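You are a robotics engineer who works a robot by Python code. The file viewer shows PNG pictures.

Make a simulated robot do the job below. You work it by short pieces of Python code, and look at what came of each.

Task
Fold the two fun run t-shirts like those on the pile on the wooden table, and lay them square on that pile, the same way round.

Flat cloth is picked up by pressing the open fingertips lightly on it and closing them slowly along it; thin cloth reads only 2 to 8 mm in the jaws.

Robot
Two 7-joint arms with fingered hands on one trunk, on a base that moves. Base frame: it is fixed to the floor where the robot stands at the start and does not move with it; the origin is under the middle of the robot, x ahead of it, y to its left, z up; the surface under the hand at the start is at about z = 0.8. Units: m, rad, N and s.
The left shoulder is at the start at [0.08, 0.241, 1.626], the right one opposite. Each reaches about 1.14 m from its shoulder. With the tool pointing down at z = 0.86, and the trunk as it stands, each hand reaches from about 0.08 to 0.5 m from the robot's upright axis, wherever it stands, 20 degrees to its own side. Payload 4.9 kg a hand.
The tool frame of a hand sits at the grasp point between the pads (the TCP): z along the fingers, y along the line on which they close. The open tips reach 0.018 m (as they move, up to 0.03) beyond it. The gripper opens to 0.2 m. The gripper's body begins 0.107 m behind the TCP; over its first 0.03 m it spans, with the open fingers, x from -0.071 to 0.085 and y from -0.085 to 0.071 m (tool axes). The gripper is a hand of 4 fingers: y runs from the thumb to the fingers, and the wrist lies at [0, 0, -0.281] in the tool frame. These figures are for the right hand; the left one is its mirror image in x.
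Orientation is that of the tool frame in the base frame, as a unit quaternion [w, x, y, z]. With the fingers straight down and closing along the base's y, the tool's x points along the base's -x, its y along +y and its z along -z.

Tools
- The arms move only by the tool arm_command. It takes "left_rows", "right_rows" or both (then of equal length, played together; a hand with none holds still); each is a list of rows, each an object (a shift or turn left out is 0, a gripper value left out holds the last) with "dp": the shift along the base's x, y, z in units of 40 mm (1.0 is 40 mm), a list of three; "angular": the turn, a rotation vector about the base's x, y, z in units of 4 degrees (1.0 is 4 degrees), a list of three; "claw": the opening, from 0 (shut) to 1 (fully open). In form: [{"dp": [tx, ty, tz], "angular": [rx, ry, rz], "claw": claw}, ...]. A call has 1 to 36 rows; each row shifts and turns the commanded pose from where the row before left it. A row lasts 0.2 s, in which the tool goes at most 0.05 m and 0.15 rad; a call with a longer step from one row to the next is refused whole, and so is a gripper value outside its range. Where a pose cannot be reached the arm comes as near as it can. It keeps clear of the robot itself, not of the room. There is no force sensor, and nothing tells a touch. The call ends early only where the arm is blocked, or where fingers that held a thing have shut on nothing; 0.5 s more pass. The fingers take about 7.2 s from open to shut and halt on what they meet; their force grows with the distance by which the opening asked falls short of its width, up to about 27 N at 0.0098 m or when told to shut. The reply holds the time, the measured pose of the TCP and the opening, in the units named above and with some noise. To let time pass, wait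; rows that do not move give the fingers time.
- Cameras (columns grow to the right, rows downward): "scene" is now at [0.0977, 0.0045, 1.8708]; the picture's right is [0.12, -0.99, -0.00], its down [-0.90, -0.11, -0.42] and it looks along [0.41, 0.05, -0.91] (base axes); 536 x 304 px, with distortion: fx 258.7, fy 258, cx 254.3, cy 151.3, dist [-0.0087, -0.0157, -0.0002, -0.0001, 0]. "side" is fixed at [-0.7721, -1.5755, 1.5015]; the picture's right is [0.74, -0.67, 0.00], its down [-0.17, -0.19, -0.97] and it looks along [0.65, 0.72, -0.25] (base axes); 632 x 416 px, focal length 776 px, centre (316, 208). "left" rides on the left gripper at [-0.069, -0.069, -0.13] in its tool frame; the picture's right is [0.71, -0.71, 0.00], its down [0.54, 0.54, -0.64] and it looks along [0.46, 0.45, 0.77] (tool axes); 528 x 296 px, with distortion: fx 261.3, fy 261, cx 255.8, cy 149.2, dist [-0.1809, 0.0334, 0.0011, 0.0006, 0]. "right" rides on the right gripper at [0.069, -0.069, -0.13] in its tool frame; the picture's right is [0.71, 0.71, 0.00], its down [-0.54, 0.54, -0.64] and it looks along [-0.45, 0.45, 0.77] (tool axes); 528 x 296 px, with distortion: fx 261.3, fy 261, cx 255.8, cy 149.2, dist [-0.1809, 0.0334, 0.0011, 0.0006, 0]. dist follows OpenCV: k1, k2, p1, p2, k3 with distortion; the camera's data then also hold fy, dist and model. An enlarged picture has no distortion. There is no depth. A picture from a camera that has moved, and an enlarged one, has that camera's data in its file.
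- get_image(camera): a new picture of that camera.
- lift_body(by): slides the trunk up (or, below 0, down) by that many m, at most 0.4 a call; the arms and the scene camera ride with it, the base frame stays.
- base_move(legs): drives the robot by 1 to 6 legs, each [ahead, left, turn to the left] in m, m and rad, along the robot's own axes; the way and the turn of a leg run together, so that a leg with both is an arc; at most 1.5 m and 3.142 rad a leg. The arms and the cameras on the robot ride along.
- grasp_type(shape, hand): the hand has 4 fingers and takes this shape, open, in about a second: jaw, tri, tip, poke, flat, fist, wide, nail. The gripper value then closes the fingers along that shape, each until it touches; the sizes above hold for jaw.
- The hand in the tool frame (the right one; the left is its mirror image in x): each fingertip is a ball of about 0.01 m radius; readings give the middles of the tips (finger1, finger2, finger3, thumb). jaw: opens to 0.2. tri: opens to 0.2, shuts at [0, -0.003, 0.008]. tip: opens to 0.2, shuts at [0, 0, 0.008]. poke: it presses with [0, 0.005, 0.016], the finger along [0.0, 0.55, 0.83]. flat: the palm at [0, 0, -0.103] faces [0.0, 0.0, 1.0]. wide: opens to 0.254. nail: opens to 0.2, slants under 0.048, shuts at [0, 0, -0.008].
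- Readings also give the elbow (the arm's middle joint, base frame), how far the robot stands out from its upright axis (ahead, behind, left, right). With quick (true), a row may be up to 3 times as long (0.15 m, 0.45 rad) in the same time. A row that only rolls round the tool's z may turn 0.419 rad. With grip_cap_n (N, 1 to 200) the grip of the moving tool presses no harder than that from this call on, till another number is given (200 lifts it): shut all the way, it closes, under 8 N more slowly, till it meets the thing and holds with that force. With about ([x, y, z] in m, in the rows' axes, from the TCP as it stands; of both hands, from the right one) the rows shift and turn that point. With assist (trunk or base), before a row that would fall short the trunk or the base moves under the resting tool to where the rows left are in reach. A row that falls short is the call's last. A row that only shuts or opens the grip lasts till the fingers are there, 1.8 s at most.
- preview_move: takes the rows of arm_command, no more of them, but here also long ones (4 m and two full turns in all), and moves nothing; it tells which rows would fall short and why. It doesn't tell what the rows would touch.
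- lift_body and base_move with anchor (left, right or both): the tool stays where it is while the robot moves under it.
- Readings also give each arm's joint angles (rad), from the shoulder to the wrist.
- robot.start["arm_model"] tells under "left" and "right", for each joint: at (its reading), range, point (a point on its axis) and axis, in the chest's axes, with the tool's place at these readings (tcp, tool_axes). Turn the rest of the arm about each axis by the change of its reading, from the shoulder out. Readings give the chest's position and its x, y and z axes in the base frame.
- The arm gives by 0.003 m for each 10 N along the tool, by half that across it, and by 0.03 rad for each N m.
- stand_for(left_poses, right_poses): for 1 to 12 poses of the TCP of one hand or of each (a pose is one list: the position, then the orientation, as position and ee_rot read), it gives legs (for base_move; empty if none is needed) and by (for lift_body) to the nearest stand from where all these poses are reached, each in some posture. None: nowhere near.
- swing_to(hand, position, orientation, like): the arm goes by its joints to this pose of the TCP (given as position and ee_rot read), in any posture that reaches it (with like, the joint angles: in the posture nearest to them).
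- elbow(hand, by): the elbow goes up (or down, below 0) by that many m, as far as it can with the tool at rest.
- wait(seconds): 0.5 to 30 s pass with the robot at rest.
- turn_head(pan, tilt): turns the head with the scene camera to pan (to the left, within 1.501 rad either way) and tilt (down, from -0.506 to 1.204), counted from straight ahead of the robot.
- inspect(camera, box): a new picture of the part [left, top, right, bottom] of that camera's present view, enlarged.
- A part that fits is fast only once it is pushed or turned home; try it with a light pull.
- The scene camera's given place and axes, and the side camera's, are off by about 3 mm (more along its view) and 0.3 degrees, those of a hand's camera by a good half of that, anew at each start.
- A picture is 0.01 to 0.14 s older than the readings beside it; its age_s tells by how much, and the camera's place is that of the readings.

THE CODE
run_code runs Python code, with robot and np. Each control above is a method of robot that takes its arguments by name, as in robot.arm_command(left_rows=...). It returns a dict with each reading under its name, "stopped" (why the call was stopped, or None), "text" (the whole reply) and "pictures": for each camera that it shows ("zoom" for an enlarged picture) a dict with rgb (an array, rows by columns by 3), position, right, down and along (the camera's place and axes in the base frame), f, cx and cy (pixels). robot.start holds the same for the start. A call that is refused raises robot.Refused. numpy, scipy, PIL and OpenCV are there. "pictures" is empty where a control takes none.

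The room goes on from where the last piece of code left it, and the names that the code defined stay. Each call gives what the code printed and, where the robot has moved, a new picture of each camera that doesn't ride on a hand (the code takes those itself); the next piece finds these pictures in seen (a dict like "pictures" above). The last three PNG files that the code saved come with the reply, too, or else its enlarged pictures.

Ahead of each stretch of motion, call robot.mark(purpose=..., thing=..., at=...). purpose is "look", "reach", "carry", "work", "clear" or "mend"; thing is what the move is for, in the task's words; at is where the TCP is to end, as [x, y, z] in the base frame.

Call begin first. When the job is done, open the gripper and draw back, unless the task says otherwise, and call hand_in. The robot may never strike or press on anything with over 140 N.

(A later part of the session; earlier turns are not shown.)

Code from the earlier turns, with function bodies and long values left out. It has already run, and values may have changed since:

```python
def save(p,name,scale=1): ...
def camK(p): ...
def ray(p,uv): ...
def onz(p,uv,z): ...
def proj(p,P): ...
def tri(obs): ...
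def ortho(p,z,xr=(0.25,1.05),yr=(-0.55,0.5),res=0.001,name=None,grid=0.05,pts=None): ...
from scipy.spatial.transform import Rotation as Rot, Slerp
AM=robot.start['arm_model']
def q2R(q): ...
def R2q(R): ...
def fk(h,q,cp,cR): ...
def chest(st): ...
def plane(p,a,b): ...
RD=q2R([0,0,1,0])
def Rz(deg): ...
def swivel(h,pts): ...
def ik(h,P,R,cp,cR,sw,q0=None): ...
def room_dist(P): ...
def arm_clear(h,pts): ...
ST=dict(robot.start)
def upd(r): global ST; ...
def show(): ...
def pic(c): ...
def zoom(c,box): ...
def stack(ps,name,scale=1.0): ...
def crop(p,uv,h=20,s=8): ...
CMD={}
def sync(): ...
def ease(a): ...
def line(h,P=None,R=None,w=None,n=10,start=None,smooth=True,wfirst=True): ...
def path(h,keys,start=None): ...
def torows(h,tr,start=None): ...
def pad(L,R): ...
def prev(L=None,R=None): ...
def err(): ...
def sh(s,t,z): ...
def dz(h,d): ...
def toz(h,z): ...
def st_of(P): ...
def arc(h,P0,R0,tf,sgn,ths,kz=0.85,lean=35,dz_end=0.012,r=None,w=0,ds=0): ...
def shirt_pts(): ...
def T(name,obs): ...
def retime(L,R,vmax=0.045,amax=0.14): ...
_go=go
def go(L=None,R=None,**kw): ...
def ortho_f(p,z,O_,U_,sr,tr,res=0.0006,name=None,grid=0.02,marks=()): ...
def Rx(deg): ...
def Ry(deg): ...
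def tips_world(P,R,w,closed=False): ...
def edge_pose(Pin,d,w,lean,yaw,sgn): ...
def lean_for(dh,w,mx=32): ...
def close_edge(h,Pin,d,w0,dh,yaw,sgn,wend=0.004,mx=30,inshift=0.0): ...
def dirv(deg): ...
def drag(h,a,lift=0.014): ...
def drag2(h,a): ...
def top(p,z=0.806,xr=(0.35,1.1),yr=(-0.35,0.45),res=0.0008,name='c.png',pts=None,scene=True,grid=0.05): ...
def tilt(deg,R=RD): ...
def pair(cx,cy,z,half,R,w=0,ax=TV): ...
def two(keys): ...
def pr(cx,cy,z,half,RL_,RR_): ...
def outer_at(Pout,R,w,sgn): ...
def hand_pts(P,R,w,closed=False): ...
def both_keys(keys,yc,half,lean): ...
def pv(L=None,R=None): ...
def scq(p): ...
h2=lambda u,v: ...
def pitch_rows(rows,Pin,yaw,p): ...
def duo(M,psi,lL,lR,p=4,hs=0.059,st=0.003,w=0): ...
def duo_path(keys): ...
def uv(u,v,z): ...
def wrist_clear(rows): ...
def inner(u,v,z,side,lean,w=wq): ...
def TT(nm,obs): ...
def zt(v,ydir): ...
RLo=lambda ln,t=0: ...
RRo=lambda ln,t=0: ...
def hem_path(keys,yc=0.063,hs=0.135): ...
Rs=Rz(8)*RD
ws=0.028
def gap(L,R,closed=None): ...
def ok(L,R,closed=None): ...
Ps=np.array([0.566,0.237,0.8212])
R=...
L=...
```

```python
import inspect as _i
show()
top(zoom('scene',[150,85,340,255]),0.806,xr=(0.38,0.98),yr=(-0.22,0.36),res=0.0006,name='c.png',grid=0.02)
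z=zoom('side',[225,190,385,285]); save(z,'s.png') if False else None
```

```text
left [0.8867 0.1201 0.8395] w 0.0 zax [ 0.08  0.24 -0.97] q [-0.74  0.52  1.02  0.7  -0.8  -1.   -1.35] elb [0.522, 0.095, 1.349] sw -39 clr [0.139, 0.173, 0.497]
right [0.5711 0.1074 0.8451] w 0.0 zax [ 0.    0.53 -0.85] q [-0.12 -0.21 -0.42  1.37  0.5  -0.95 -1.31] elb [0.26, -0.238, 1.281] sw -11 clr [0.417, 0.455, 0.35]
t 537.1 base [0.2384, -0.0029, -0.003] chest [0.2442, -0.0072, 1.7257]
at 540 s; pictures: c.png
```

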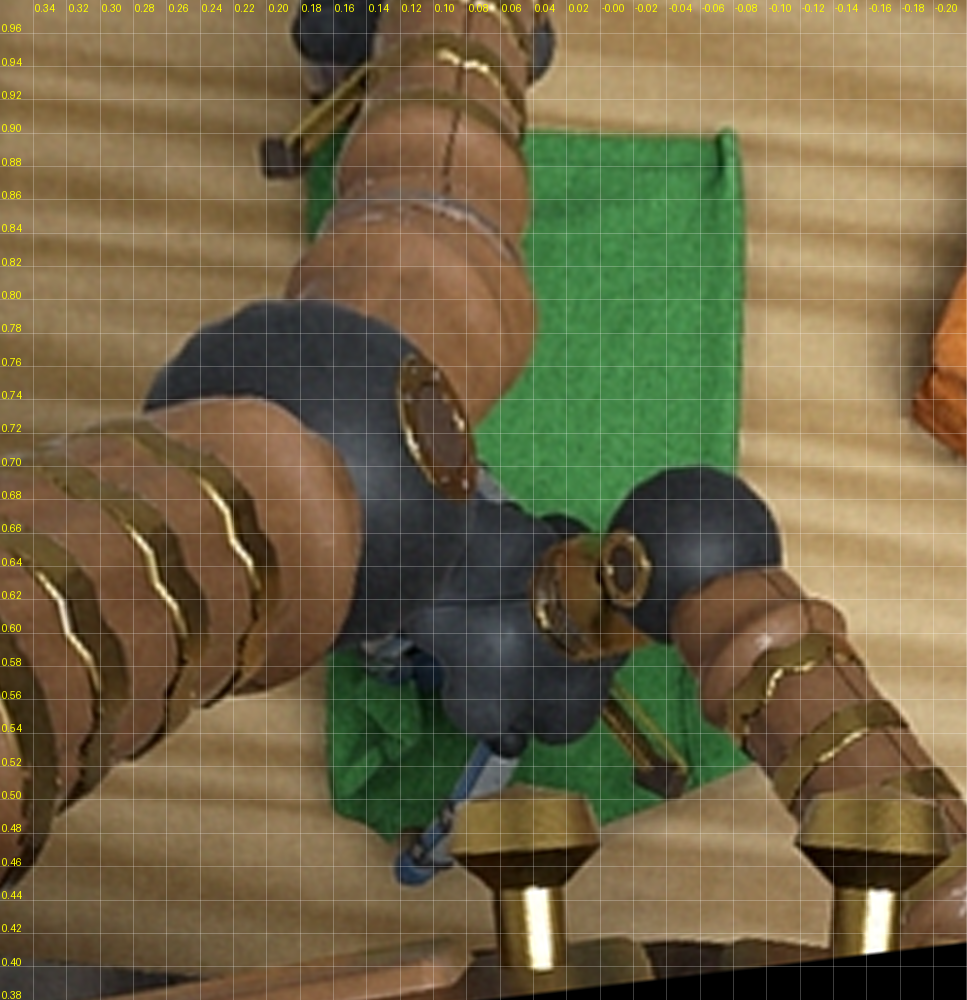

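```python
pl=pic('left'); pr=pic('right')
from PIL import Image
Image.fromarray(np.vstack([pl['rgb'],pr['rgb']])).resize((1056,1184),Image.LANCZOS).save('h.png')
z=zoom('side',[225,190,385,285]); Image.fromarray(z['rgb']).save('s.png')
print(CMD)
```

```text
{'left': [array([0.884, 0.12 , 0.841]), Rotation.from_matrix(array([[ 9.96194698e-01,  2.10848825e-02,  8.45668447e-02],
                            [ 1.24900090e-16, -9.70295726e-01,  2.41921896e-01],
                            [ 8.71557427e-02, -2.41001310e-01, -9.66603458e-01]])), 0], 'right': [array([0.569, 0.107, 0.846]), Rotation.from_matrix(array([[-1.        ,  0.        ,  0.        ],
                            [ 0.        ,  0.8480481 ,  0.52991926],
                            [ 0.        ,  0.52991926, -0.8480481 ]])), 0]}
at 540 s; pictures: h.png, s.png
```

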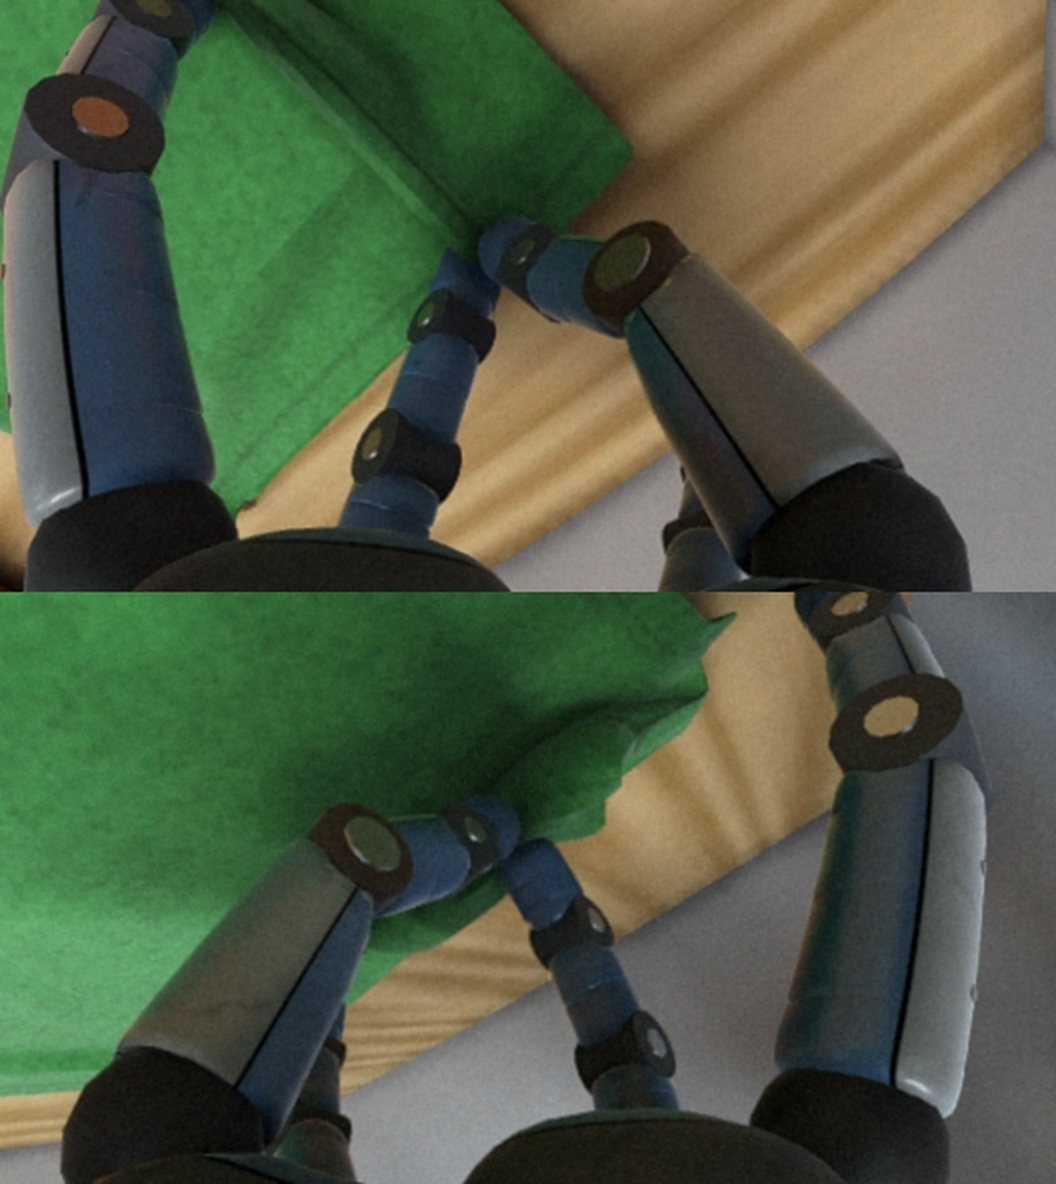

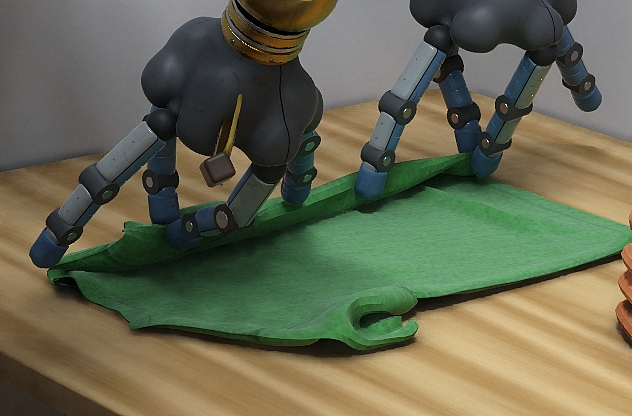

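```python
robot.mark(purpose='work',thing='green t-shirt: finish the left side fold',at=[0.884,0.099,0.833])
L=line('left',[0.884,0.099,0.833],RLo(-10,5),0,n=4); R=line('right',[0.569,0.101,0.842],None,0,n=4)
if ok(L,R,True):
    go(L,R); show()
    robot.mark(purpose='clear',thing='green t-shirt: let go of the left flap',at=[0.884,0.06,0.87])
    L=[[CMD['left'][0],CMD['left'][1],0.022]]; R=[[CMD['right'][0],CMD['right'][1],0.026]]
    go(L,R); show()
    pl=pic('left'); pr=pic('right')
    Image.fromarray(np.vstack([pl['rgb'],pr['rgb']])).resize((1056,1184),Image.LANCZOS).save('h.png')
    z=zoom('side',[225,190,385,285]); Image.fromarray(z['rgb']).save('s.png')
```

```text
hand gap 0.064 at 1 walls/shelf [0.242 0.077 0.471]
every row is in reach
left [0.886  0.0993 0.8315] w 0.0 zax [ 0.09  0.17 -0.98] q [-0.74  0.53  1.03  0.67 -0.75 -0.96 -1.38] elb [0.525, 0.095, 1.351] sw -40 clr [0.139, 0.175, 0.494]
right [0.5707 0.1016 0.841 ] w 0.0 zax [-0.    0.53 -0.85] q [-0.11 -0.22 -0.4   1.36  0.5  -0.94 -1.33] elb [0.26, -0.238, 1.281] sw -11 clr [0.423, 0.456, 0.35]
t 540.8 base [0.2384, -0.0029, -0.003] chest [0.2442, -0.0072, 1.7257]
left [0.8866 0.0996 0.8313] w 0.0208 zax [ 0.09  0.17 -0.98] q [-0.74  0.53  1.03  0.67 -0.75 -0.96 -1.38] elb [0.526, 0.095, 1.351] sw -40 clr [0.139, 0.175, 0.494]
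right [0.5708 0.1016 0.841 ] w 0.0266 zax [-0.    0.53 -0.85] q [-0.11 -0.22 -0.4   1.36  0.5  -0.94 -1.33] elb [0.26, -0.238, 1.281] sw -11 clr [0.423, 0.456, 0.35]
t 542.6 base [0.2384, -0.0029, -0.003] chest [0.2442, -0.0073, 1.7257]
at 543 s; pictures: scene, side, h.png, s.png
```

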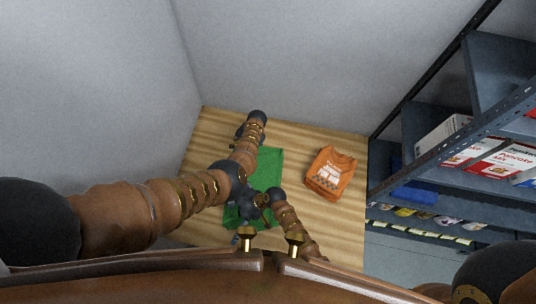

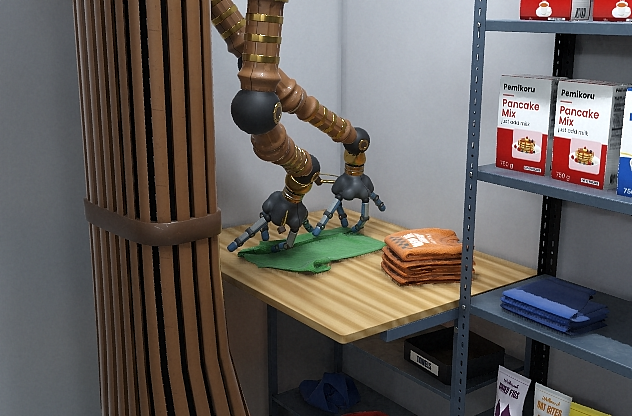

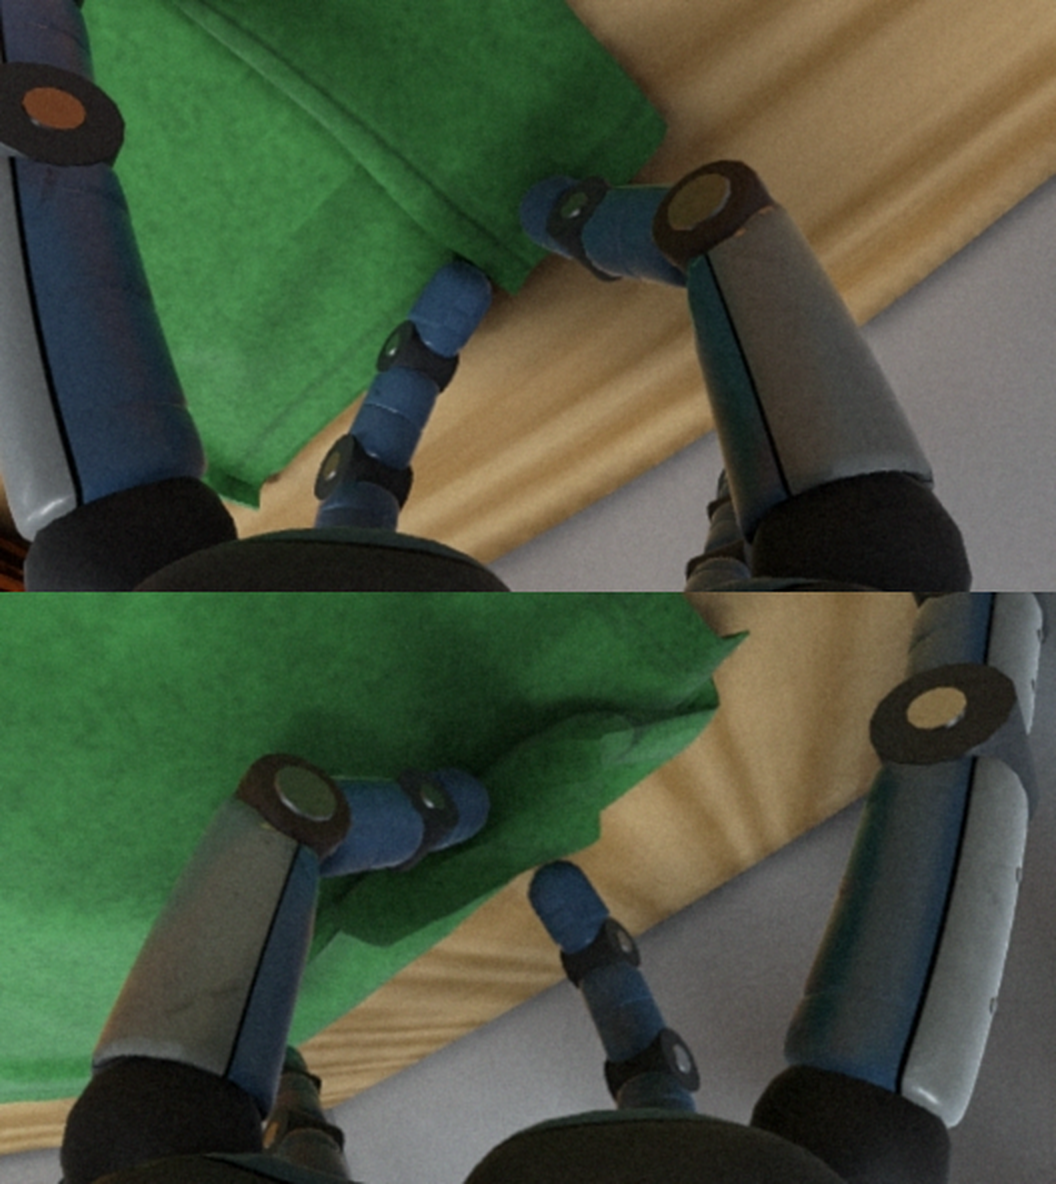

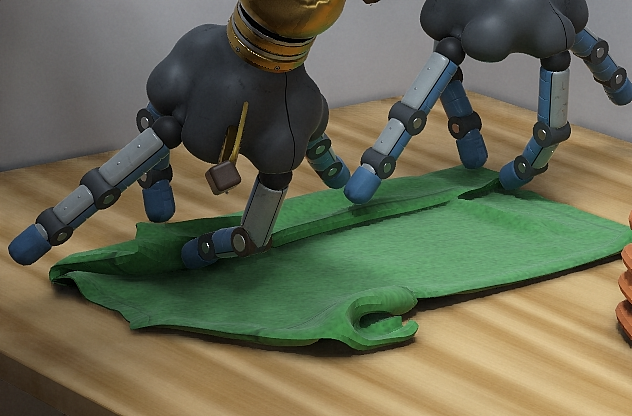

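```python
print([ (round(j['range'][0],2),round(j['range'][1],2)) for j in robot.start['arm_model']['left']['joints']] if 'joints' in robot.start['arm_model']['left'] else robot.start['arm_model']['left'].keys())
CMD['left'][2]=0.022; CMD['right'][2]=0.026
L=path('left',[(3,[0.872,0.108,0.885],None,0.022),(7,[0.75,0.19,0.95],RLo(0,0),0.022),(12,[0.60,0.20,0.975],RLo(0,0),0.022)])
R=path('right',[(3,[0.572,0.06,0.89],None,0.03),(7,[0.67,-0.08,0.955],RRo(-12,0) if False else RD*Rx(-15),0.04),(12,[0.85,-0.075,0.975],RRo(6,3),0.04)])
print(ok(L,R))
r=robot.preview_move(left_rows=torows('left',L),right_rows=torows('right',R)); print(r['text'])
```

```text
dict_keys(['at', 'range', 'point', 'axis', 'slides', 'tcp', 'tool_axes'])
hand gap 0.006 at 0 walls/shelf [0.153 0.05  0.302]
every row is in reach
False
every row is in reach
left fingertips at the last pose, as now bent (base frame): [[0.455, 0.201, 0.987], [0.602, 0.18, 0.965], [0.748, 0.201, 0.988], [0.602, 0.222, 0.965]]
right fingertips at the last pose, as now bent (base frame): [[0.706, -0.076, 0.979], [0.852, -0.051, 0.968], [0.995, -0.076, 0.992], [0.853, -0.097, 0.963]]
at 543 s; pictures: scene, side
```

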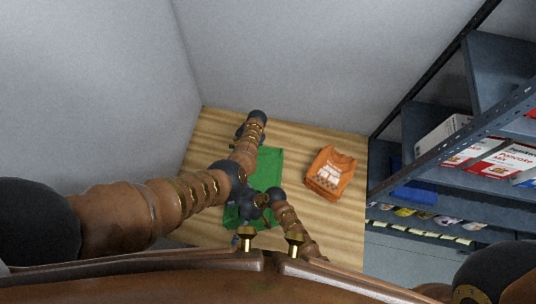

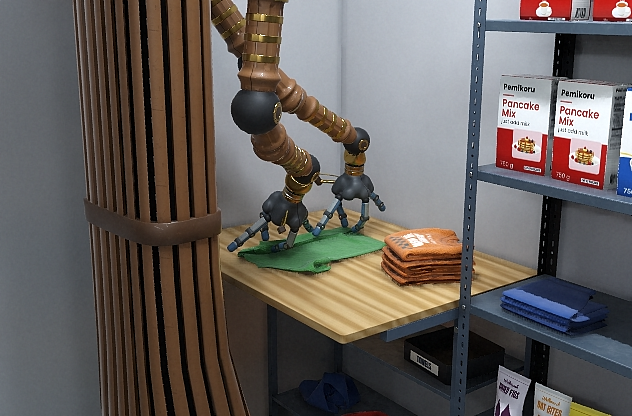

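```python
L=path('left',[(3,[0.884,0.112,0.885],None,0.022),(8,[0.75,0.195,0.935],RLo(0,0),0.022),(13,[0.575,0.205,0.915],RLo(0,0),0.022)])
R=path('right',[(3,[0.567,0.055,0.885],None,0.03),(8,[0.67,-0.09,0.955],RD*Rx(-15),0.04),(13,[0.85,-0.085,0.975],RRo(6,3),0.04)])
ok(L[1:],R[1:],False)
if pv(L,R).startswith('every') and gap(L[1:],R[1:],False):
    robot.mark(purpose='reach',thing='green t-shirt: left sleeve and right hem corner',at=[0.575,0.205,0.915])
    go(L,R); show()
    pl=pic('left'); pr=pic('right')
    Image.fromarray(np.vstack([pl['rgb'],pr['rgb']])).resize((1056,1184),Image.LANCZOS).save('h.png')
    z=zoom('side',[225,190,385,285]); Image.fromarray(z['rgb']).save('s.png')
    top(zoom('scene',[150,85,340,255]),0.806,xr=(0.38,0.98),yr=(-0.22,0.36),res=0.0006,name='c.png',grid=0.02)
```

```text
hand gap 0.020 at 0 walls/shelf [0.148 0.048 0.292]
every row is in reach
hand gap 0.020 at 0 walls/shelf [0.148 0.048 0.292]
STOPPED: stopped in row 13 (left hand): the arm was blocked; the commanded pose is now the measured one
time_s: 545.7
left_position: [0.6703, 0.1975, 0.9295]
left_ee_rot: [-0.003, 1.0, -0.003, 0.009]
left_grip_width: 0.0205
left_shape: tip
left_fingertips: [[-0.1465, 0.0002, -0.0136], [0.0007, 0.0207, 0.0083], [0.1461, 0.0002, -0.0146], [-0.0002, -0.0211, 0.0082]]
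left_joint angles: [-1.251, -0.394, 0.761, 1.735, 0.258, -1.431, -1.079]
left_elbow: [0.302, 0.38, 1.302]
right_position: [0.7558, -0.0867, 0.9654]
right_ee_rot: [0.008, -0.003, 0.996, 0.093]
right_grip_width: 0.0397
right_shape: tip
right_fingertips: [[0.1458, -0.0005, -0.0128], [0.0007, 0.0296, 0.0086], [-0.1446, 0.0002, -0.0105], [-0.0004, -0.0301, 0.0081]]
right_joint angles: [-0.108, -0.024, -0.141, 1.609, 0.173, -1.522, -1.332]
right_elbow: [0.348, -0.239, 1.278]
left joints allow a turn about the tool's z of: [2.269, -4.363]
right joints allow a turn about the tool's z of: [4.189, -1.571]
trunk travel left (down, up): [-0.744, 0.096]
robot x, y, heading: [0.2384, -0.003, -0.003]
stands out: [0.67, 0.3, 0.47, 0.33]
chest position: [0.2429, -0.0083, 1.726]
chest axes: [[1.0, -0.0021, -0.0019], [0.0021, 1.0, 0.0008], [0.0019, -0.0008, 1.0]]
head pan, tilt: [0.122, 1.136]
stopped in row 13 (left hand): the arm was blocked; the commanded pose is now the measured one
left [0.6703 0.1975 0.9295] w 0.0205 zax [ 0.02  0.01 -1.  ] q [-1.25 -0.39  0.76  1.74  0.26 -1.43 -1.08] elb [0.302, 0.38, 1.302] sw 28 clr [0.006, 0.384, 0.624]
right [ 0.7558 -0.0867  0.9654] w 0.0397 zax [ 0.02  0.19 -0.98] q [-0.11 -0.02 -0.14  1.61  0.17 -1.52 -1.33] elb [0.348, -0.239, 1.278] sw -0 clr [0.498, 0.269, 0.258]
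t 545.7 base [0.2384, -0.003, -0.003] chest [0.2429, -0.0083, 1.726]
at 546 s; pictures: scene, side, h.png, s.png, c.png
```

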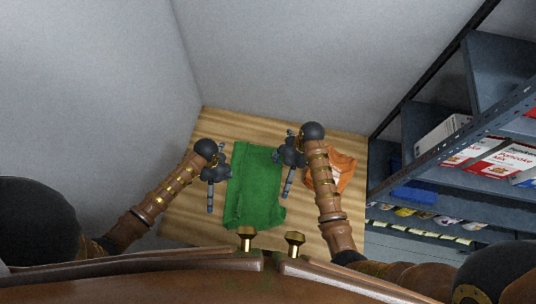

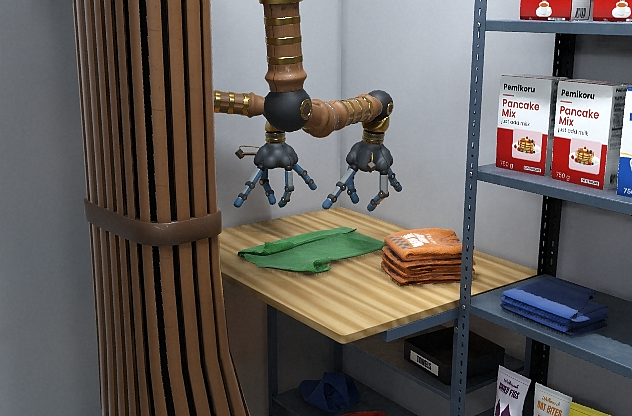

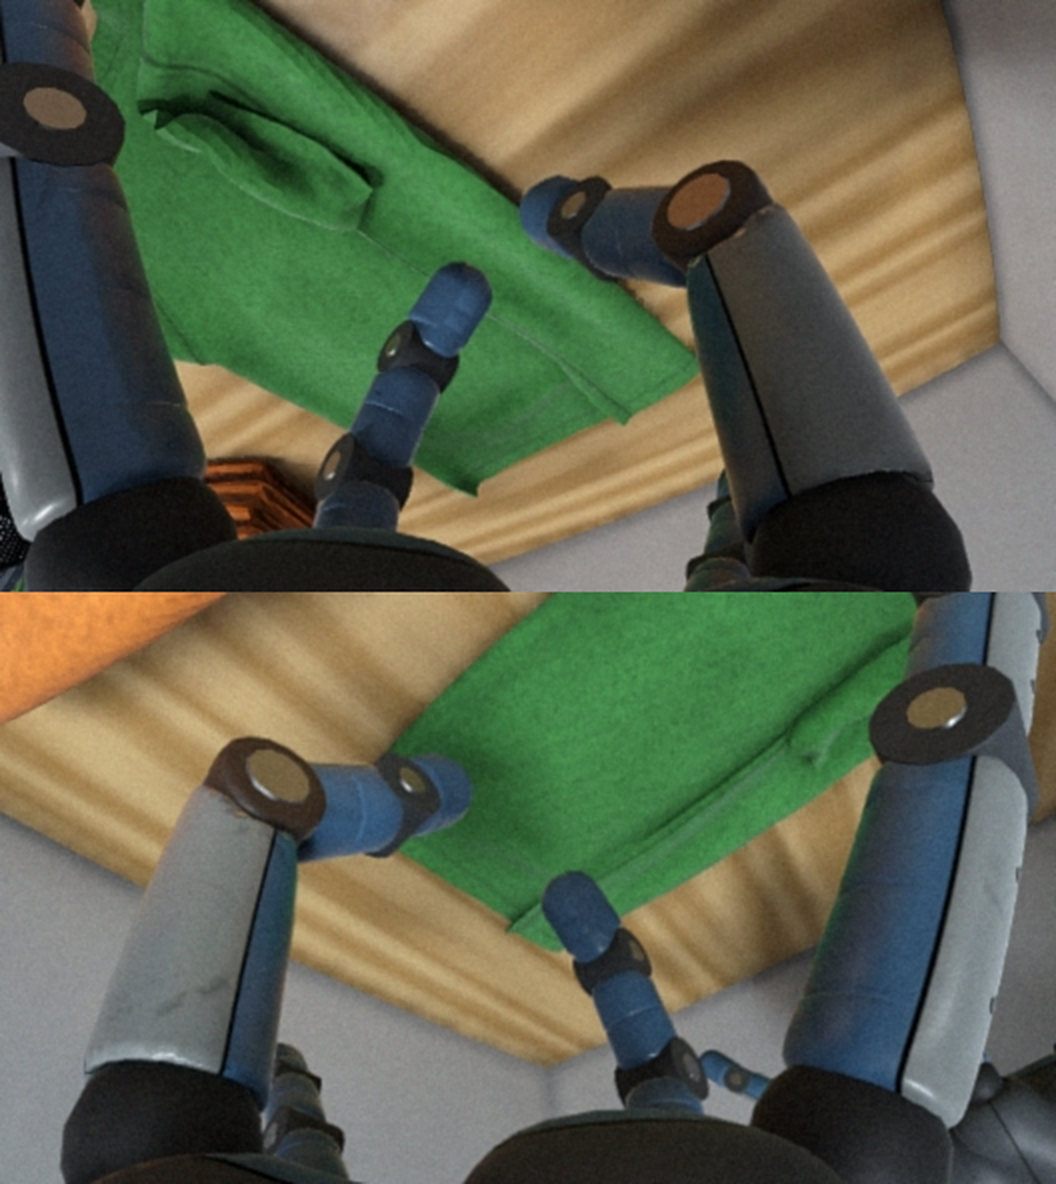

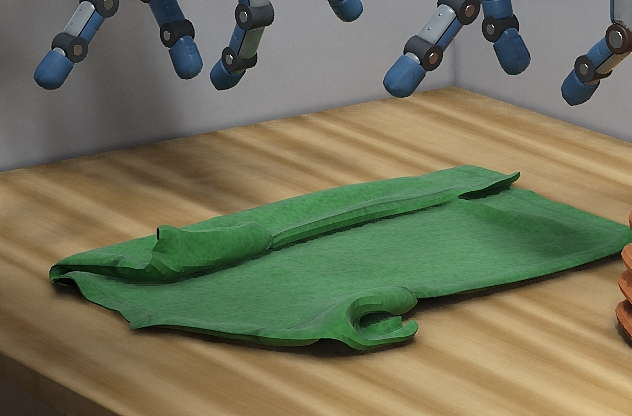

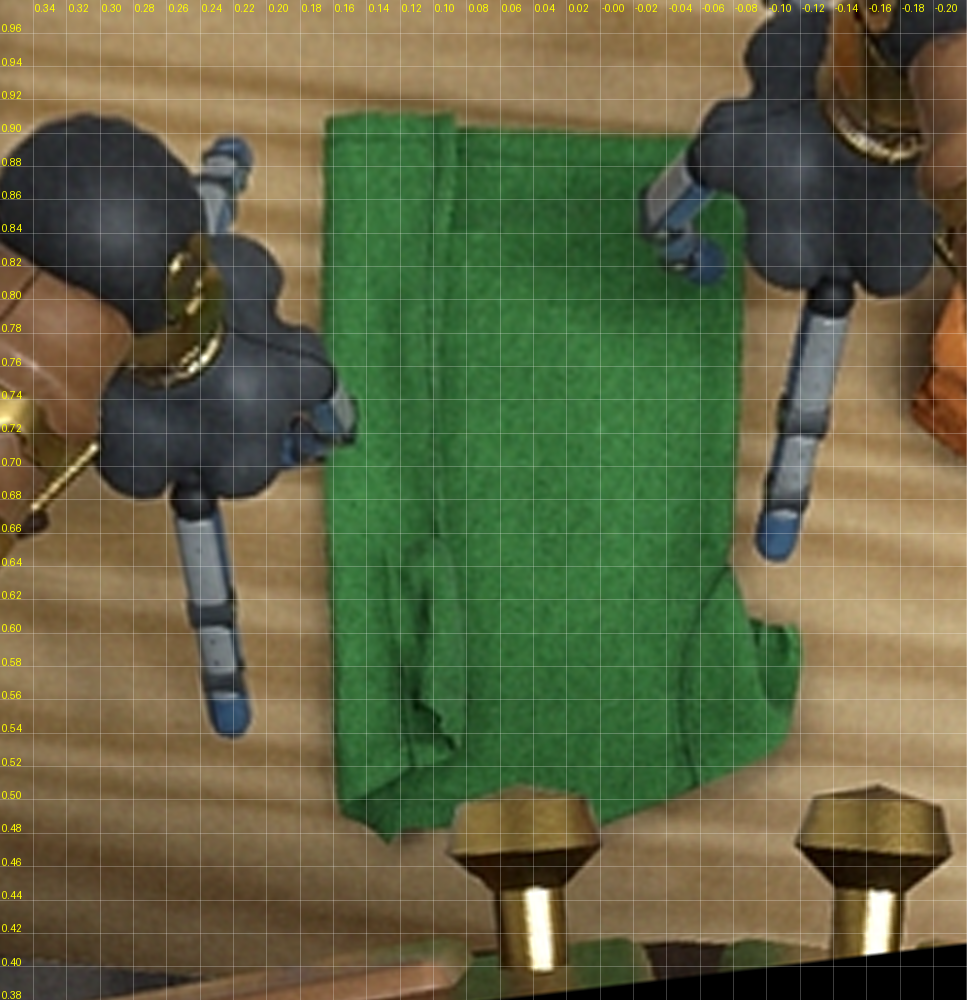

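```python
sync()
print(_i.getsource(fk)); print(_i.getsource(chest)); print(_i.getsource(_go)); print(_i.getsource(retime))
for h in('left','right'):
    m=robot.start['arm_model'][h]; print(h,{k:np.round(m[k],3).tolist() if k!='slides' else m[k] for k in m})
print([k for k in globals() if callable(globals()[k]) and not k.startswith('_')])
```

```text
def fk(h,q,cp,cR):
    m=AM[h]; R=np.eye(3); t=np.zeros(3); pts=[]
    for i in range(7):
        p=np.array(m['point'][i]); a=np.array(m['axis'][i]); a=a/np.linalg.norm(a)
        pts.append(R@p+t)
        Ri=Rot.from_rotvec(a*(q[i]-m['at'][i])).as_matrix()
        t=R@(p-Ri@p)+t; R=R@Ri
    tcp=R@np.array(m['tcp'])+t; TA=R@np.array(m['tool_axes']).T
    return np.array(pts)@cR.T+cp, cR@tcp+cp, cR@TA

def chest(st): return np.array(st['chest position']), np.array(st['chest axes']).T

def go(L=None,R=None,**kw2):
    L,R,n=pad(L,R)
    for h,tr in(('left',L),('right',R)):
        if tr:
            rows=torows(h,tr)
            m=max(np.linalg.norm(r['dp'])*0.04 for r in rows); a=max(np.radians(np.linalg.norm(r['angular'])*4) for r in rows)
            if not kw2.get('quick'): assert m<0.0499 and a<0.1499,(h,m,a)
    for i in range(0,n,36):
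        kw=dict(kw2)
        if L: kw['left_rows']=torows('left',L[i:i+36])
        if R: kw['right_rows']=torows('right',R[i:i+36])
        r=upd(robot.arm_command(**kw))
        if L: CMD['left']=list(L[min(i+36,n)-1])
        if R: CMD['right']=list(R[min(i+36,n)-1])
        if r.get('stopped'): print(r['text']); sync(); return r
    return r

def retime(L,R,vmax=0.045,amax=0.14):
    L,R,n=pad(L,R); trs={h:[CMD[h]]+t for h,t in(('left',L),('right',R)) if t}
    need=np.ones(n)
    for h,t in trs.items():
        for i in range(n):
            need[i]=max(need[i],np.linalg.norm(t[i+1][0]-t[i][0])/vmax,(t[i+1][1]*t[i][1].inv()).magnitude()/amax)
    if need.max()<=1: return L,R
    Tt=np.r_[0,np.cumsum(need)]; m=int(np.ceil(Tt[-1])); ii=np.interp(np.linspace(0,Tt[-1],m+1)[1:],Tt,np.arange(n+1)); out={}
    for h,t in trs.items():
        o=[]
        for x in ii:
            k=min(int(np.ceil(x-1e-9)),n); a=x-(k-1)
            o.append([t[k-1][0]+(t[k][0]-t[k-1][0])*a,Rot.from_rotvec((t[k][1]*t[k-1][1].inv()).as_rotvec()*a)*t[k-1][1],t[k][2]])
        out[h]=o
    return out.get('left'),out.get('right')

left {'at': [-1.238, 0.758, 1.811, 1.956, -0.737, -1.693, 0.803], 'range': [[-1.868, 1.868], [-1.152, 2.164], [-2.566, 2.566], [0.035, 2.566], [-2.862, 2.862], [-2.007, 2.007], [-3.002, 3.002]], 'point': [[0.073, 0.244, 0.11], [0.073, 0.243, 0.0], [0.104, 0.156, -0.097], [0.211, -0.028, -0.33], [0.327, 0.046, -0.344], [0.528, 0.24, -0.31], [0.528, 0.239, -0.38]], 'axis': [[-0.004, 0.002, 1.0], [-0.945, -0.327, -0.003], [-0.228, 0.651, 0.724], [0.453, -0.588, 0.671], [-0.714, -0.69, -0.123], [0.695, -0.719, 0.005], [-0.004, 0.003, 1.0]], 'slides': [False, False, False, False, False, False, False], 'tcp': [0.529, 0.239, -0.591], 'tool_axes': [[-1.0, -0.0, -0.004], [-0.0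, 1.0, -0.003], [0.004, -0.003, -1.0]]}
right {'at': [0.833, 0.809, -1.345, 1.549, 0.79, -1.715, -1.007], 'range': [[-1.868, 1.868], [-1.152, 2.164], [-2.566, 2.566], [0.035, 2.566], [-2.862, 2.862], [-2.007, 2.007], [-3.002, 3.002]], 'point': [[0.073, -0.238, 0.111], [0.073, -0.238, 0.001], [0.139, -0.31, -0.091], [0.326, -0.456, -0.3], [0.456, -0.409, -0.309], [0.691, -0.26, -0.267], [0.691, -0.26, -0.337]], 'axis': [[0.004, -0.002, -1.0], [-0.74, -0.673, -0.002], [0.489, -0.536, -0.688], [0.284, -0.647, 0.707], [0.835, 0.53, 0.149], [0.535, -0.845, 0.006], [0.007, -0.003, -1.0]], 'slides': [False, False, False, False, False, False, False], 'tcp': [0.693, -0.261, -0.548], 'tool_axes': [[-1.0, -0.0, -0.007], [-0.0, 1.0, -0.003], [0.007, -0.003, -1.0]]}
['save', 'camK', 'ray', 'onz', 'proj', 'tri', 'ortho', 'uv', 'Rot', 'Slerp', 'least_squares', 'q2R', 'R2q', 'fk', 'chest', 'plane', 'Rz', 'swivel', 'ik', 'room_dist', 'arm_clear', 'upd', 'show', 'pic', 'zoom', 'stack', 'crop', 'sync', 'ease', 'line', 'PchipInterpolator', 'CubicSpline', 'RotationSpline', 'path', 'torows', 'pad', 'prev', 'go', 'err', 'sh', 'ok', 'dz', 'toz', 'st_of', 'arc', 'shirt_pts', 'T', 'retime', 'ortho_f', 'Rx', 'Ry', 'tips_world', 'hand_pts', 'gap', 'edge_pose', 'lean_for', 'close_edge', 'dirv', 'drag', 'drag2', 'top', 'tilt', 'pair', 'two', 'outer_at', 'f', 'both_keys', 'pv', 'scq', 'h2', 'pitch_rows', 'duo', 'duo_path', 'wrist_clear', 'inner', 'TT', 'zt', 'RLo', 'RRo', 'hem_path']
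at 546 s; pictures: none, as the robot has not moved
```

```python
def jac(h,q,cp,cR):
    _,t,TA=fk(h,q,cp,cR); J=np.zeros((6,7))
    for i in range(7):
        d=np.array(q,float); d[i]+=1e-5; _,t2,TA2=fk(h,d,cp,cR)
        J[:3,i]=(t2-t)/1e-5; J[3:,i]=Rot.from_matrix(TA2@TA.T).as_rotvec()/1e-5
    return J,t,TA
def simq(h,q0,rows,cp,cR,W=None,k=0,qref=None,sub=4):
    q=np.array(q0,float); out=[]; W=np.ones(7) if W is None else np.array(W,float)
    _,t0,TA0=fk(h,q,cp,cR); Pp,Rp=t0,Rot.from_matrix(TA0)
    for P,Rr,_ in rows:
        for s in range(1,sub+1):
            Pt=Pp+(P-Pp)*s/sub; Rt=Rot.from_rotvec((Rr*Rp.inv()).as_rotvec()*s/sub)*Rp
            for it in range(2):
                J,t,TA=jac(h,q,cp,cR); e=np.r_[Pt-t,(Rt*Rot.from_matrix(TA).inv()).as_rotvec()]
                Ji=(J/W).T@np.linalg.inv((J/W)@J.T+1e-6*np.eye(6)); dq=Ji@e
                if k and it==0: dq+=(np.eye(7)-Ji@J)@(qref-q)*k/sub
                q=q+dq
        Pp,Rp=P,Rr; out.append(q.copy())
    return np.array(out)
cp,cR=chest(ST)
q0=[-0.74,0.53,1.03,0.67,-0.75,-0.96,-1.38]
Q=simq('left',q0,L,cp,cR)
for q,l in zip(Q,L):
    pts,t,TA=fk('left',q,cp,cR); print(np.round(l[0],3),q.round(2),pts[3].round(3),'%.0f'%swivel('left',pts))
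q0=[-0.11,-0.22,-0.4,1.36,0.5,-0.94,-1.33]
Q=simq('right',q0,R,cp,cR)
for q,l in zip(Q,R):
    pts,t,TA=fk('right',q,cp,cR); print(np.round(l[0],3),q.round(2),pts[3].round(3),'%.0f'%swivel('right',pts))
```

```text
[0.884 0.101 0.844] [-0.76  0.53  1.04  0.71 -0.73 -1.   -1.39] [0.518 0.093 1.351] -39
[0.884 0.106 0.866] [-0.83  0.49  1.06  0.85 -0.67 -1.08 -1.44] [0.499 0.088 1.343] -37
[0.884 0.112 0.885] [-0.88  0.47  1.08  0.95 -0.63 -1.14 -1.47] [0.485 0.087 1.337] -34
[0.875 0.124 0.899] [-0.92  0.44  1.11  1.06 -0.55 -1.22 -1.55] [0.471 0.093 1.329] -32
[0.851 0.144 0.912] [-1.01  0.36  1.16  1.2  -0.43 -1.31 -1.6 ] [0.442 0.109 1.314] -27
[0.819 0.166 0.924] [-1.13  0.25  1.22  1.35 -0.3  -1.41 -1.6 ] [0.406 0.139 1.296] -20
[0.783 0.185 0.932] [-1.29  0.09  1.27  1.47 -0.12 -1.49 -1.53] [0.37  0.194 1.282] -7
[0.75  0.195 0.935] [-1.4  -0.12  1.18  1.56  0.11 -1.51 -1.35] [0.349 0.279 1.28 ] 10
[0.712 0.198 0.933] [-1.35 -0.28  0.98  1.64  0.23 -1.48 -1.19] [0.33 0.34 1.29] 22
[0.667 0.201 0.928] [-1.29 -0.4   0.8   1.72  0.28 -1.44 -1.07] [0.306 0.384 1.302] 30
[0.622 0.203 0.922] [-1.24 -0.49  0.66  1.78  0.3  -1.39 -0.98] [0.283 0.414 1.316] 35
[0.588 0.205 0.917] [-1.21 -0.55  0.57  1.82  0.29 -1.35 -0.92] [0.267 0.433 1.326] 38
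[0.575 0.205 0.915] [-1.2  -0.57  0.53  1.83  0.29 -1.34 -0.9 ] [0.26  0.439 1.33 ] 39
[0.568 0.093 0.85 ] [-0.11 -0.23 -0.38  1.39  0.5  -0.97 -1.34] [ 0.251 -0.239  1.282] -11
[0.568 0.076 0.868] [-0.1  -0.27 -0.34  1.48  0.49 -1.04 -1.37] [ 0.233 -0.242  1.285] -11
[0.567 0.055 0.885] [-0.09 -0.31 -0.29  1.56  0.49 -1.1  -1.4 ] [ 0.217 -0.244  1.288] -11
[0.574 0.027 0.9  ] [-0.09 -0.33 -0.26  1.64  0.41 -1.18 -1.37] [ 0.21  -0.246  1.29 ] -10
[ 0.591 -0.01   0.917] [-0.09 -0.33 -0.21  1.7   0.36 -1.28 -1.37] [ 0.211 -0.247  1.29 ] -8
[ 0.615 -0.048  0.933] [-0.08 -0.3  -0.16  1.74  0.32 -1.37 -1.39] [ 0.222 -0.248  1.287] -5
[ 0.643 -0.078  0.946] [-0.07 -0.26 -0.13  1.75  0.28 -1.44 -1.41] [ 0.242 -0.247  1.284] -3
[ 0.67  -0.09   0.955] [-0.07 -0.2  -0.13  1.74  0.23 -1.49 -1.39] [ 0.267 -0.245  1.28 ] -2
[ 0.705 -0.089  0.961] [-0.08 -0.13 -0.14  1.69  0.2  -1.51 -1.36] [ 0.299 -0.243  1.278] -2
[ 0.752 -0.088  0.967] [-0.09 -0.03 -0.15  1.61  0.17 -1.52 -1.33] [ 0.344 -0.239  1.278] -0
[ 0.799 -0.087  0.971] [-0.1   0.07 -0.16  1.51  0.14 -1.51 -1.31] [ 0.389 -0.233  1.284] 1
[ 0.835 -0.086  0.974] [-0.11  0.15 -0.17  1.42  0.13 -1.5  -1.3 ] [ 0.424 -0.229  1.291] 2
[ 0.85  -0.085  0.975] [-0.11  0.19 -0.17  1.39  0.12 -1.49 -1.3 ] [ 0.438 -0.227  1.295] 2
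at 546 s; pictures: none, as the robot has not moved
```

```python
def segd(a0,a1,b0,b1):
    A=np.linspace(a0,a1,10);B=np.linspace(b0,b1,10); return np.linalg.norm(A[:,None]-B[None],axis=2).min()
def arms(L=None,R=None,dch=(0,0,0),verbose=False,q0=None):
    """predicted elbows along the rows; True if the arms stay clear of the room and of each other"""
    L,R,n=pad(L or [CMD['left']],R or [CMD['right']]); cp,cR=chest(ST); cp=cp+np.array(dch)
    Q={h:simq(h,(q0 or {}).get(h,ST[h+'_joint angles']),t,cp,cR,sub=3) for h,t in(('left',L),('right',R))}
    P={h:[fk(h,q,cp,cR)[0] for q in Q[h]] for h in Q}; good=True
    for h in Q:
        c=np.min([arm_clear(h,p) for p in P[h]],0); sw=[swivel(h,p) for p in P[h]]
        rg=np.array(AM[h]['range']); mg=np.minimum(Q[h]-rg[:,0],rg[:,1]-Q[h]).min(0)
        print(' ',h,'arm clr',c,'sw %.0f..%.0f end %.0f'%(min(sw),max(sw),sw[-1]),'q end',Q[h][-1].round(2),'elb',P[h][-1][3].round(3),'jmargin %.2f (j%d)'%(mg.min(),mg.argmin()+1))
        good&=c.min()>0.035
    dd=[]
    for a,b,l,r in zip(P['left'],P['right'],L,R):
        sa=[(a[1],a[3]),(a[3],a[5]),(a[5],l[0]-0.14*l[1].apply([0,0,1]))]; sb=[(b[1],b[3]),(b[3],b[5]),(b[5],r[0]-0.14*r[1].apply([0,0,1]))]
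        dd.append(min(segd(*x,*y) for x in sa for y in sb)-0.12)
    print('  arm-arm %.3f at %d'%(min(dd),np.argmin(dd)))
    arms.Q={h:Q[h][-1] for h in Q}
    return good and min(dd)>0.02
def ok(L,R,closed=None):
    a=gap(L,R,closed); t=pv(L,R); print(t); b=arms(L,R); return bool(a and b and t.startswith('every row'))
# null-space walk of the left elbow, to see where 'down' leads
cp,cR=chest(ST); q=np.array(ST['left_joint angles'],float)
for i in range(40):
    J,t,TA=jac('left',q,cp,cR); nv=np.linalg.svd(J)[2][-1]
    s0=swivel('left',fk('left',q,cp,cR)[0]); s1=swivel('left',fk('left',q+1e-3*nv,cp,cR)[0])
    q=q+nv*0.05*(-1 if s1>s0 else 1)
    if i%4==0: p=fk('left',q,cp,cR)[0]; print(q.round(2),p[3].round(3),'%.0f'%swivel('left',p))
```

```text
[-1.21 -0.38  0.74  1.73  0.24 -1.44 -1.1 ] [0.296 0.374 1.299] 27
[-1.06 -0.33  0.67  1.73  0.19 -1.45 -1.18] [0.284 0.348 1.293] 21
[-0.91 -0.3   0.58  1.73  0.15 -1.47 -1.24] [0.275 0.326 1.288] 17
[-0.75 -0.27  0.47  1.73  0.11 -1.47 -1.3 ] [0.269 0.306 1.285] 13
[-0.59 -0.25  0.37  1.73  0.08 -1.48 -1.34] [0.265 0.288 1.283] 9
[-0.44 -0.24  0.25  1.73  0.05 -1.48 -1.39] [0.262 0.272 1.282] 6
[-0.28 -0.23  0.14  1.73  0.02 -1.48 -1.43] [0.259 0.258 1.281] 3
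[-0.13 -0.23  0.02  1.73 -0.   -1.48 -1.46] [0.258 0.243 1.281] 0
[ 0.03 -0.23 -0.1   1.73 -0.03 -1.48 -1.5 ] [0.256 0.229 1.281] -2
[ 0.18 -0.23 -0.22  1.73 -0.05 -1.48 -1.54] [0.256 0.214 1.282] -5
at 546 s; pictures: none, as the robot has not moved
```

```python
robot.mark(purpose='mend',thing='left elbow: tuck it in, away from the wall',at=[0.67,0.1975,0.93])
r=upd(robot.elbow(hand='left',by=-0.021)); print(r['text'][:200]); sync(); CMD['left'][2]=0.022; CMD['right'][2]=0.04; show()
pl=pic('left'); pr=pic('right')
top(pl,0.815,xr=(0.46,0.72),yr=(0.0,0.24),res=0.0003,name='a.png',scene=False,grid=0.02)
sc=zoom('scene',[205,175,305,245])
top(sc,0.812,xr=(0.44,0.72),yr=(-0.16,0.22),res=0.0004,name='c.png',grid=0.02)
z=zoom('side',[230,225,340,285]); save(z,'s.png',1.6)
```

```text
time_s: 547.5
left_position: [0.6703, 0.1985, 0.9283]
left_ee_rot: [-0.002, 1.0, -0.003, 0.007]
left_grip_width: 0.0205
left_shape: tip
left_fingertips: [[-0.1465, 0.0002, -0.0136], [0.0007, 0.0207, 0
left [0.6703 0.1985 0.9283] w 0.0205 zax [ 0.01  0.   -1.  ] q [-0.7  -0.27  0.44  1.73  0.11 -1.47 -1.31] elb [0.269, 0.301, 1.2851] sw 12 clr [0.087, 0.383, 0.627]
right [ 0.7561 -0.0859  0.9649] w 0.0397 zax [ 0.02  0.19 -0.98] q [-0.11 -0.02 -0.14  1.61  0.18 -1.52 -1.33] elb [0.349, -0.239, 1.278] sw -0 clr [0.498, 0.268, 0.259]
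t 547.5 base [0.2384, -0.003, -0.003] chest [0.2433, -0.0064, 1.7263]
at 548 s; pictures: scene, side, a.png, c.png, s.png
```

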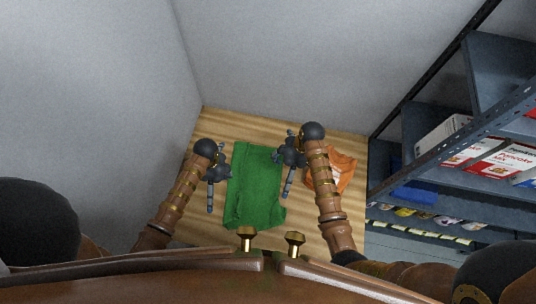

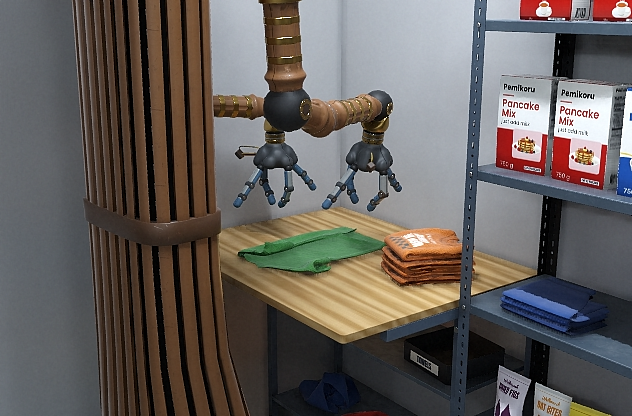

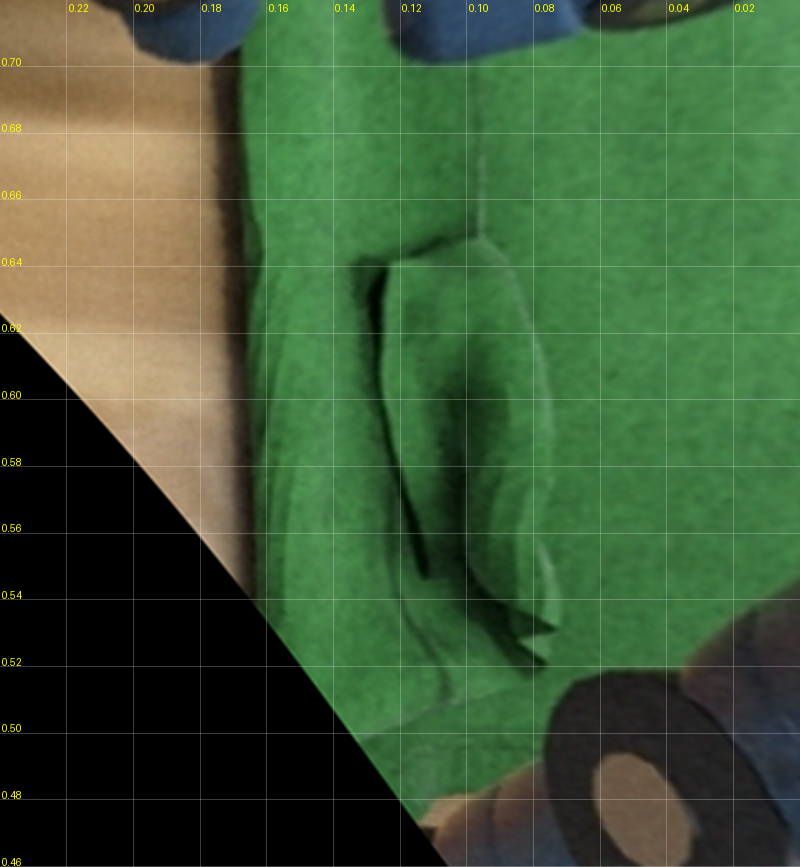

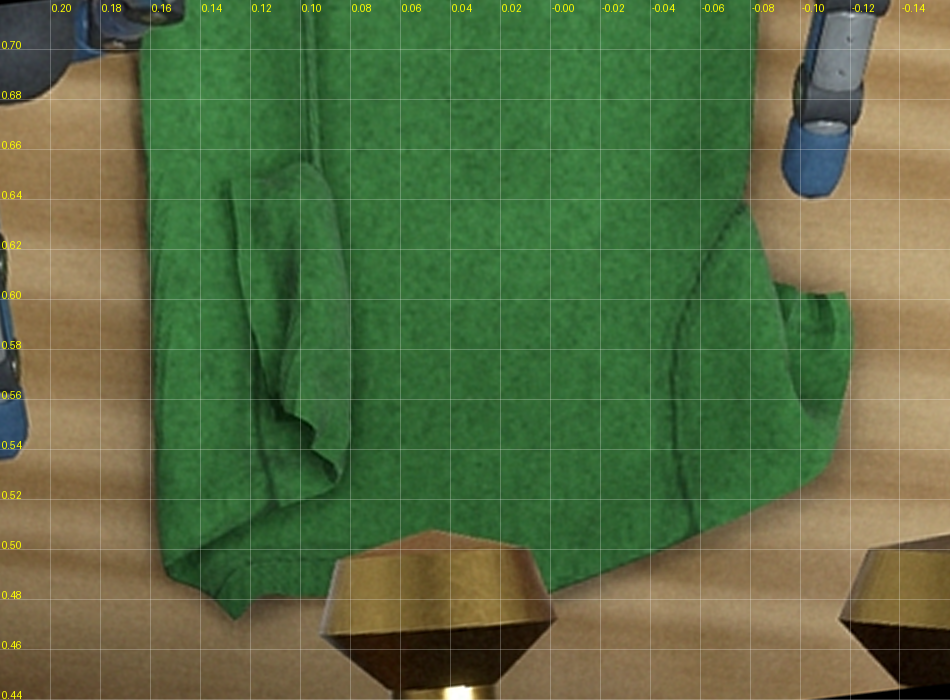

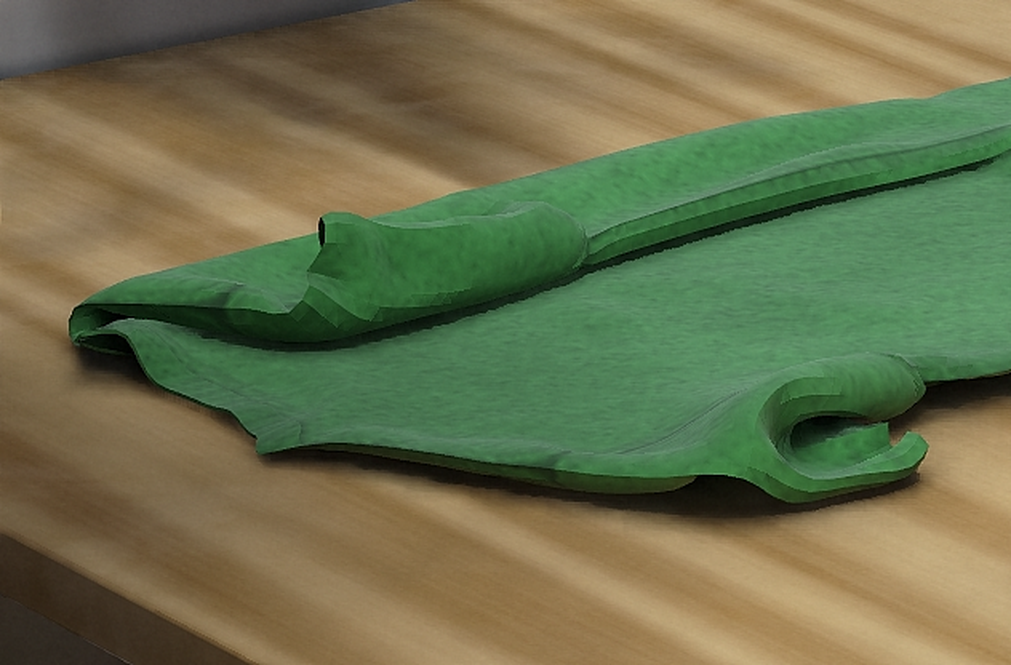

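```python
R0L=RLo(0,0)
L=path('left',[(4,[0.606,0.176,0.872],R0L,0.02),(7,[0.600,0.163,0.833],R0L,0.02),(10,[0.598,0.12,0.832],R0L,0.02),(13,[0.595,0.075,0.829],R0L,0.02),(15,[0.592,0.045,0.830],R0L,0.02),(19,[0.575,0.0,0.895],R0L,0.02)])
R=path('right',[(7,[0.865,-0.095,0.965],RRo(6,4),0.04)])
if ok(L,R,False):
    robot.mark(purpose='work',thing='green t-shirt: stroke the left sleeve flat',at=[0.592,0.045,0.83])
    go(L,R); show()
    pl=pic('left'); pr=pic('right')
    stack([pl,pr],'h.png',1.3)
    z=zoom('side',[225,190,385,285]); save(z,'s.png',1.5)
    top(zoom('scene',[150,85,340,255]),0.806,xr=(0.38,0.98),yr=(-0.22,0.36),res=0.0006,name='c.png',grid=0.02)
```

```text
hand gap 0.080 at 18 walls/shelf [0.155 0.05  0.309]
every row is in reach
  left arm clr [0.071 0.387 0.437] sw 1..13 end 1 q end [-0.82 -0.21  0.06  1.62  0.01 -1.42 -0.81] elb [0.284 0.277 1.28 ] jmargin 0.55 (j6)
  right arm clr [0.477 0.172 0.244] sw 0..2 end 2 q end [-0.11  0.21 -0.15  1.34  0.12 -1.45 -1.33] elb [ 0.447 -0.225  1.298] jmargin 0.49 (j6)
  arm-arm 0.091 at 18
left [ 5.767e-01 -7.000e-04  8.949e-01] w 0.0189 zax [ 0.01  0.   -1.  ] q [-0.79 -0.22  0.03  1.64  0.   -1.41 -0.81] elb [0.28, 0.276, 1.281] sw 1 clr [0.111, 0.456, 0.439]
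right [ 0.865  -0.0954  0.9648] w 0.0397 zax [ 0.07  0.1  -0.99] q [-0.11  0.19 -0.15  1.36  0.11 -1.45 -1.33] elb [0.443, -0.228, 1.295] sw 2 clr [0.476, 0.176, 0.245]
t 552.4 base [0.2384, -0.0029, -0.003] chest [0.2439, -0.0069, 1.7263]
at 552 s; pictures: scene, side, h.png, s.png, c.png
```

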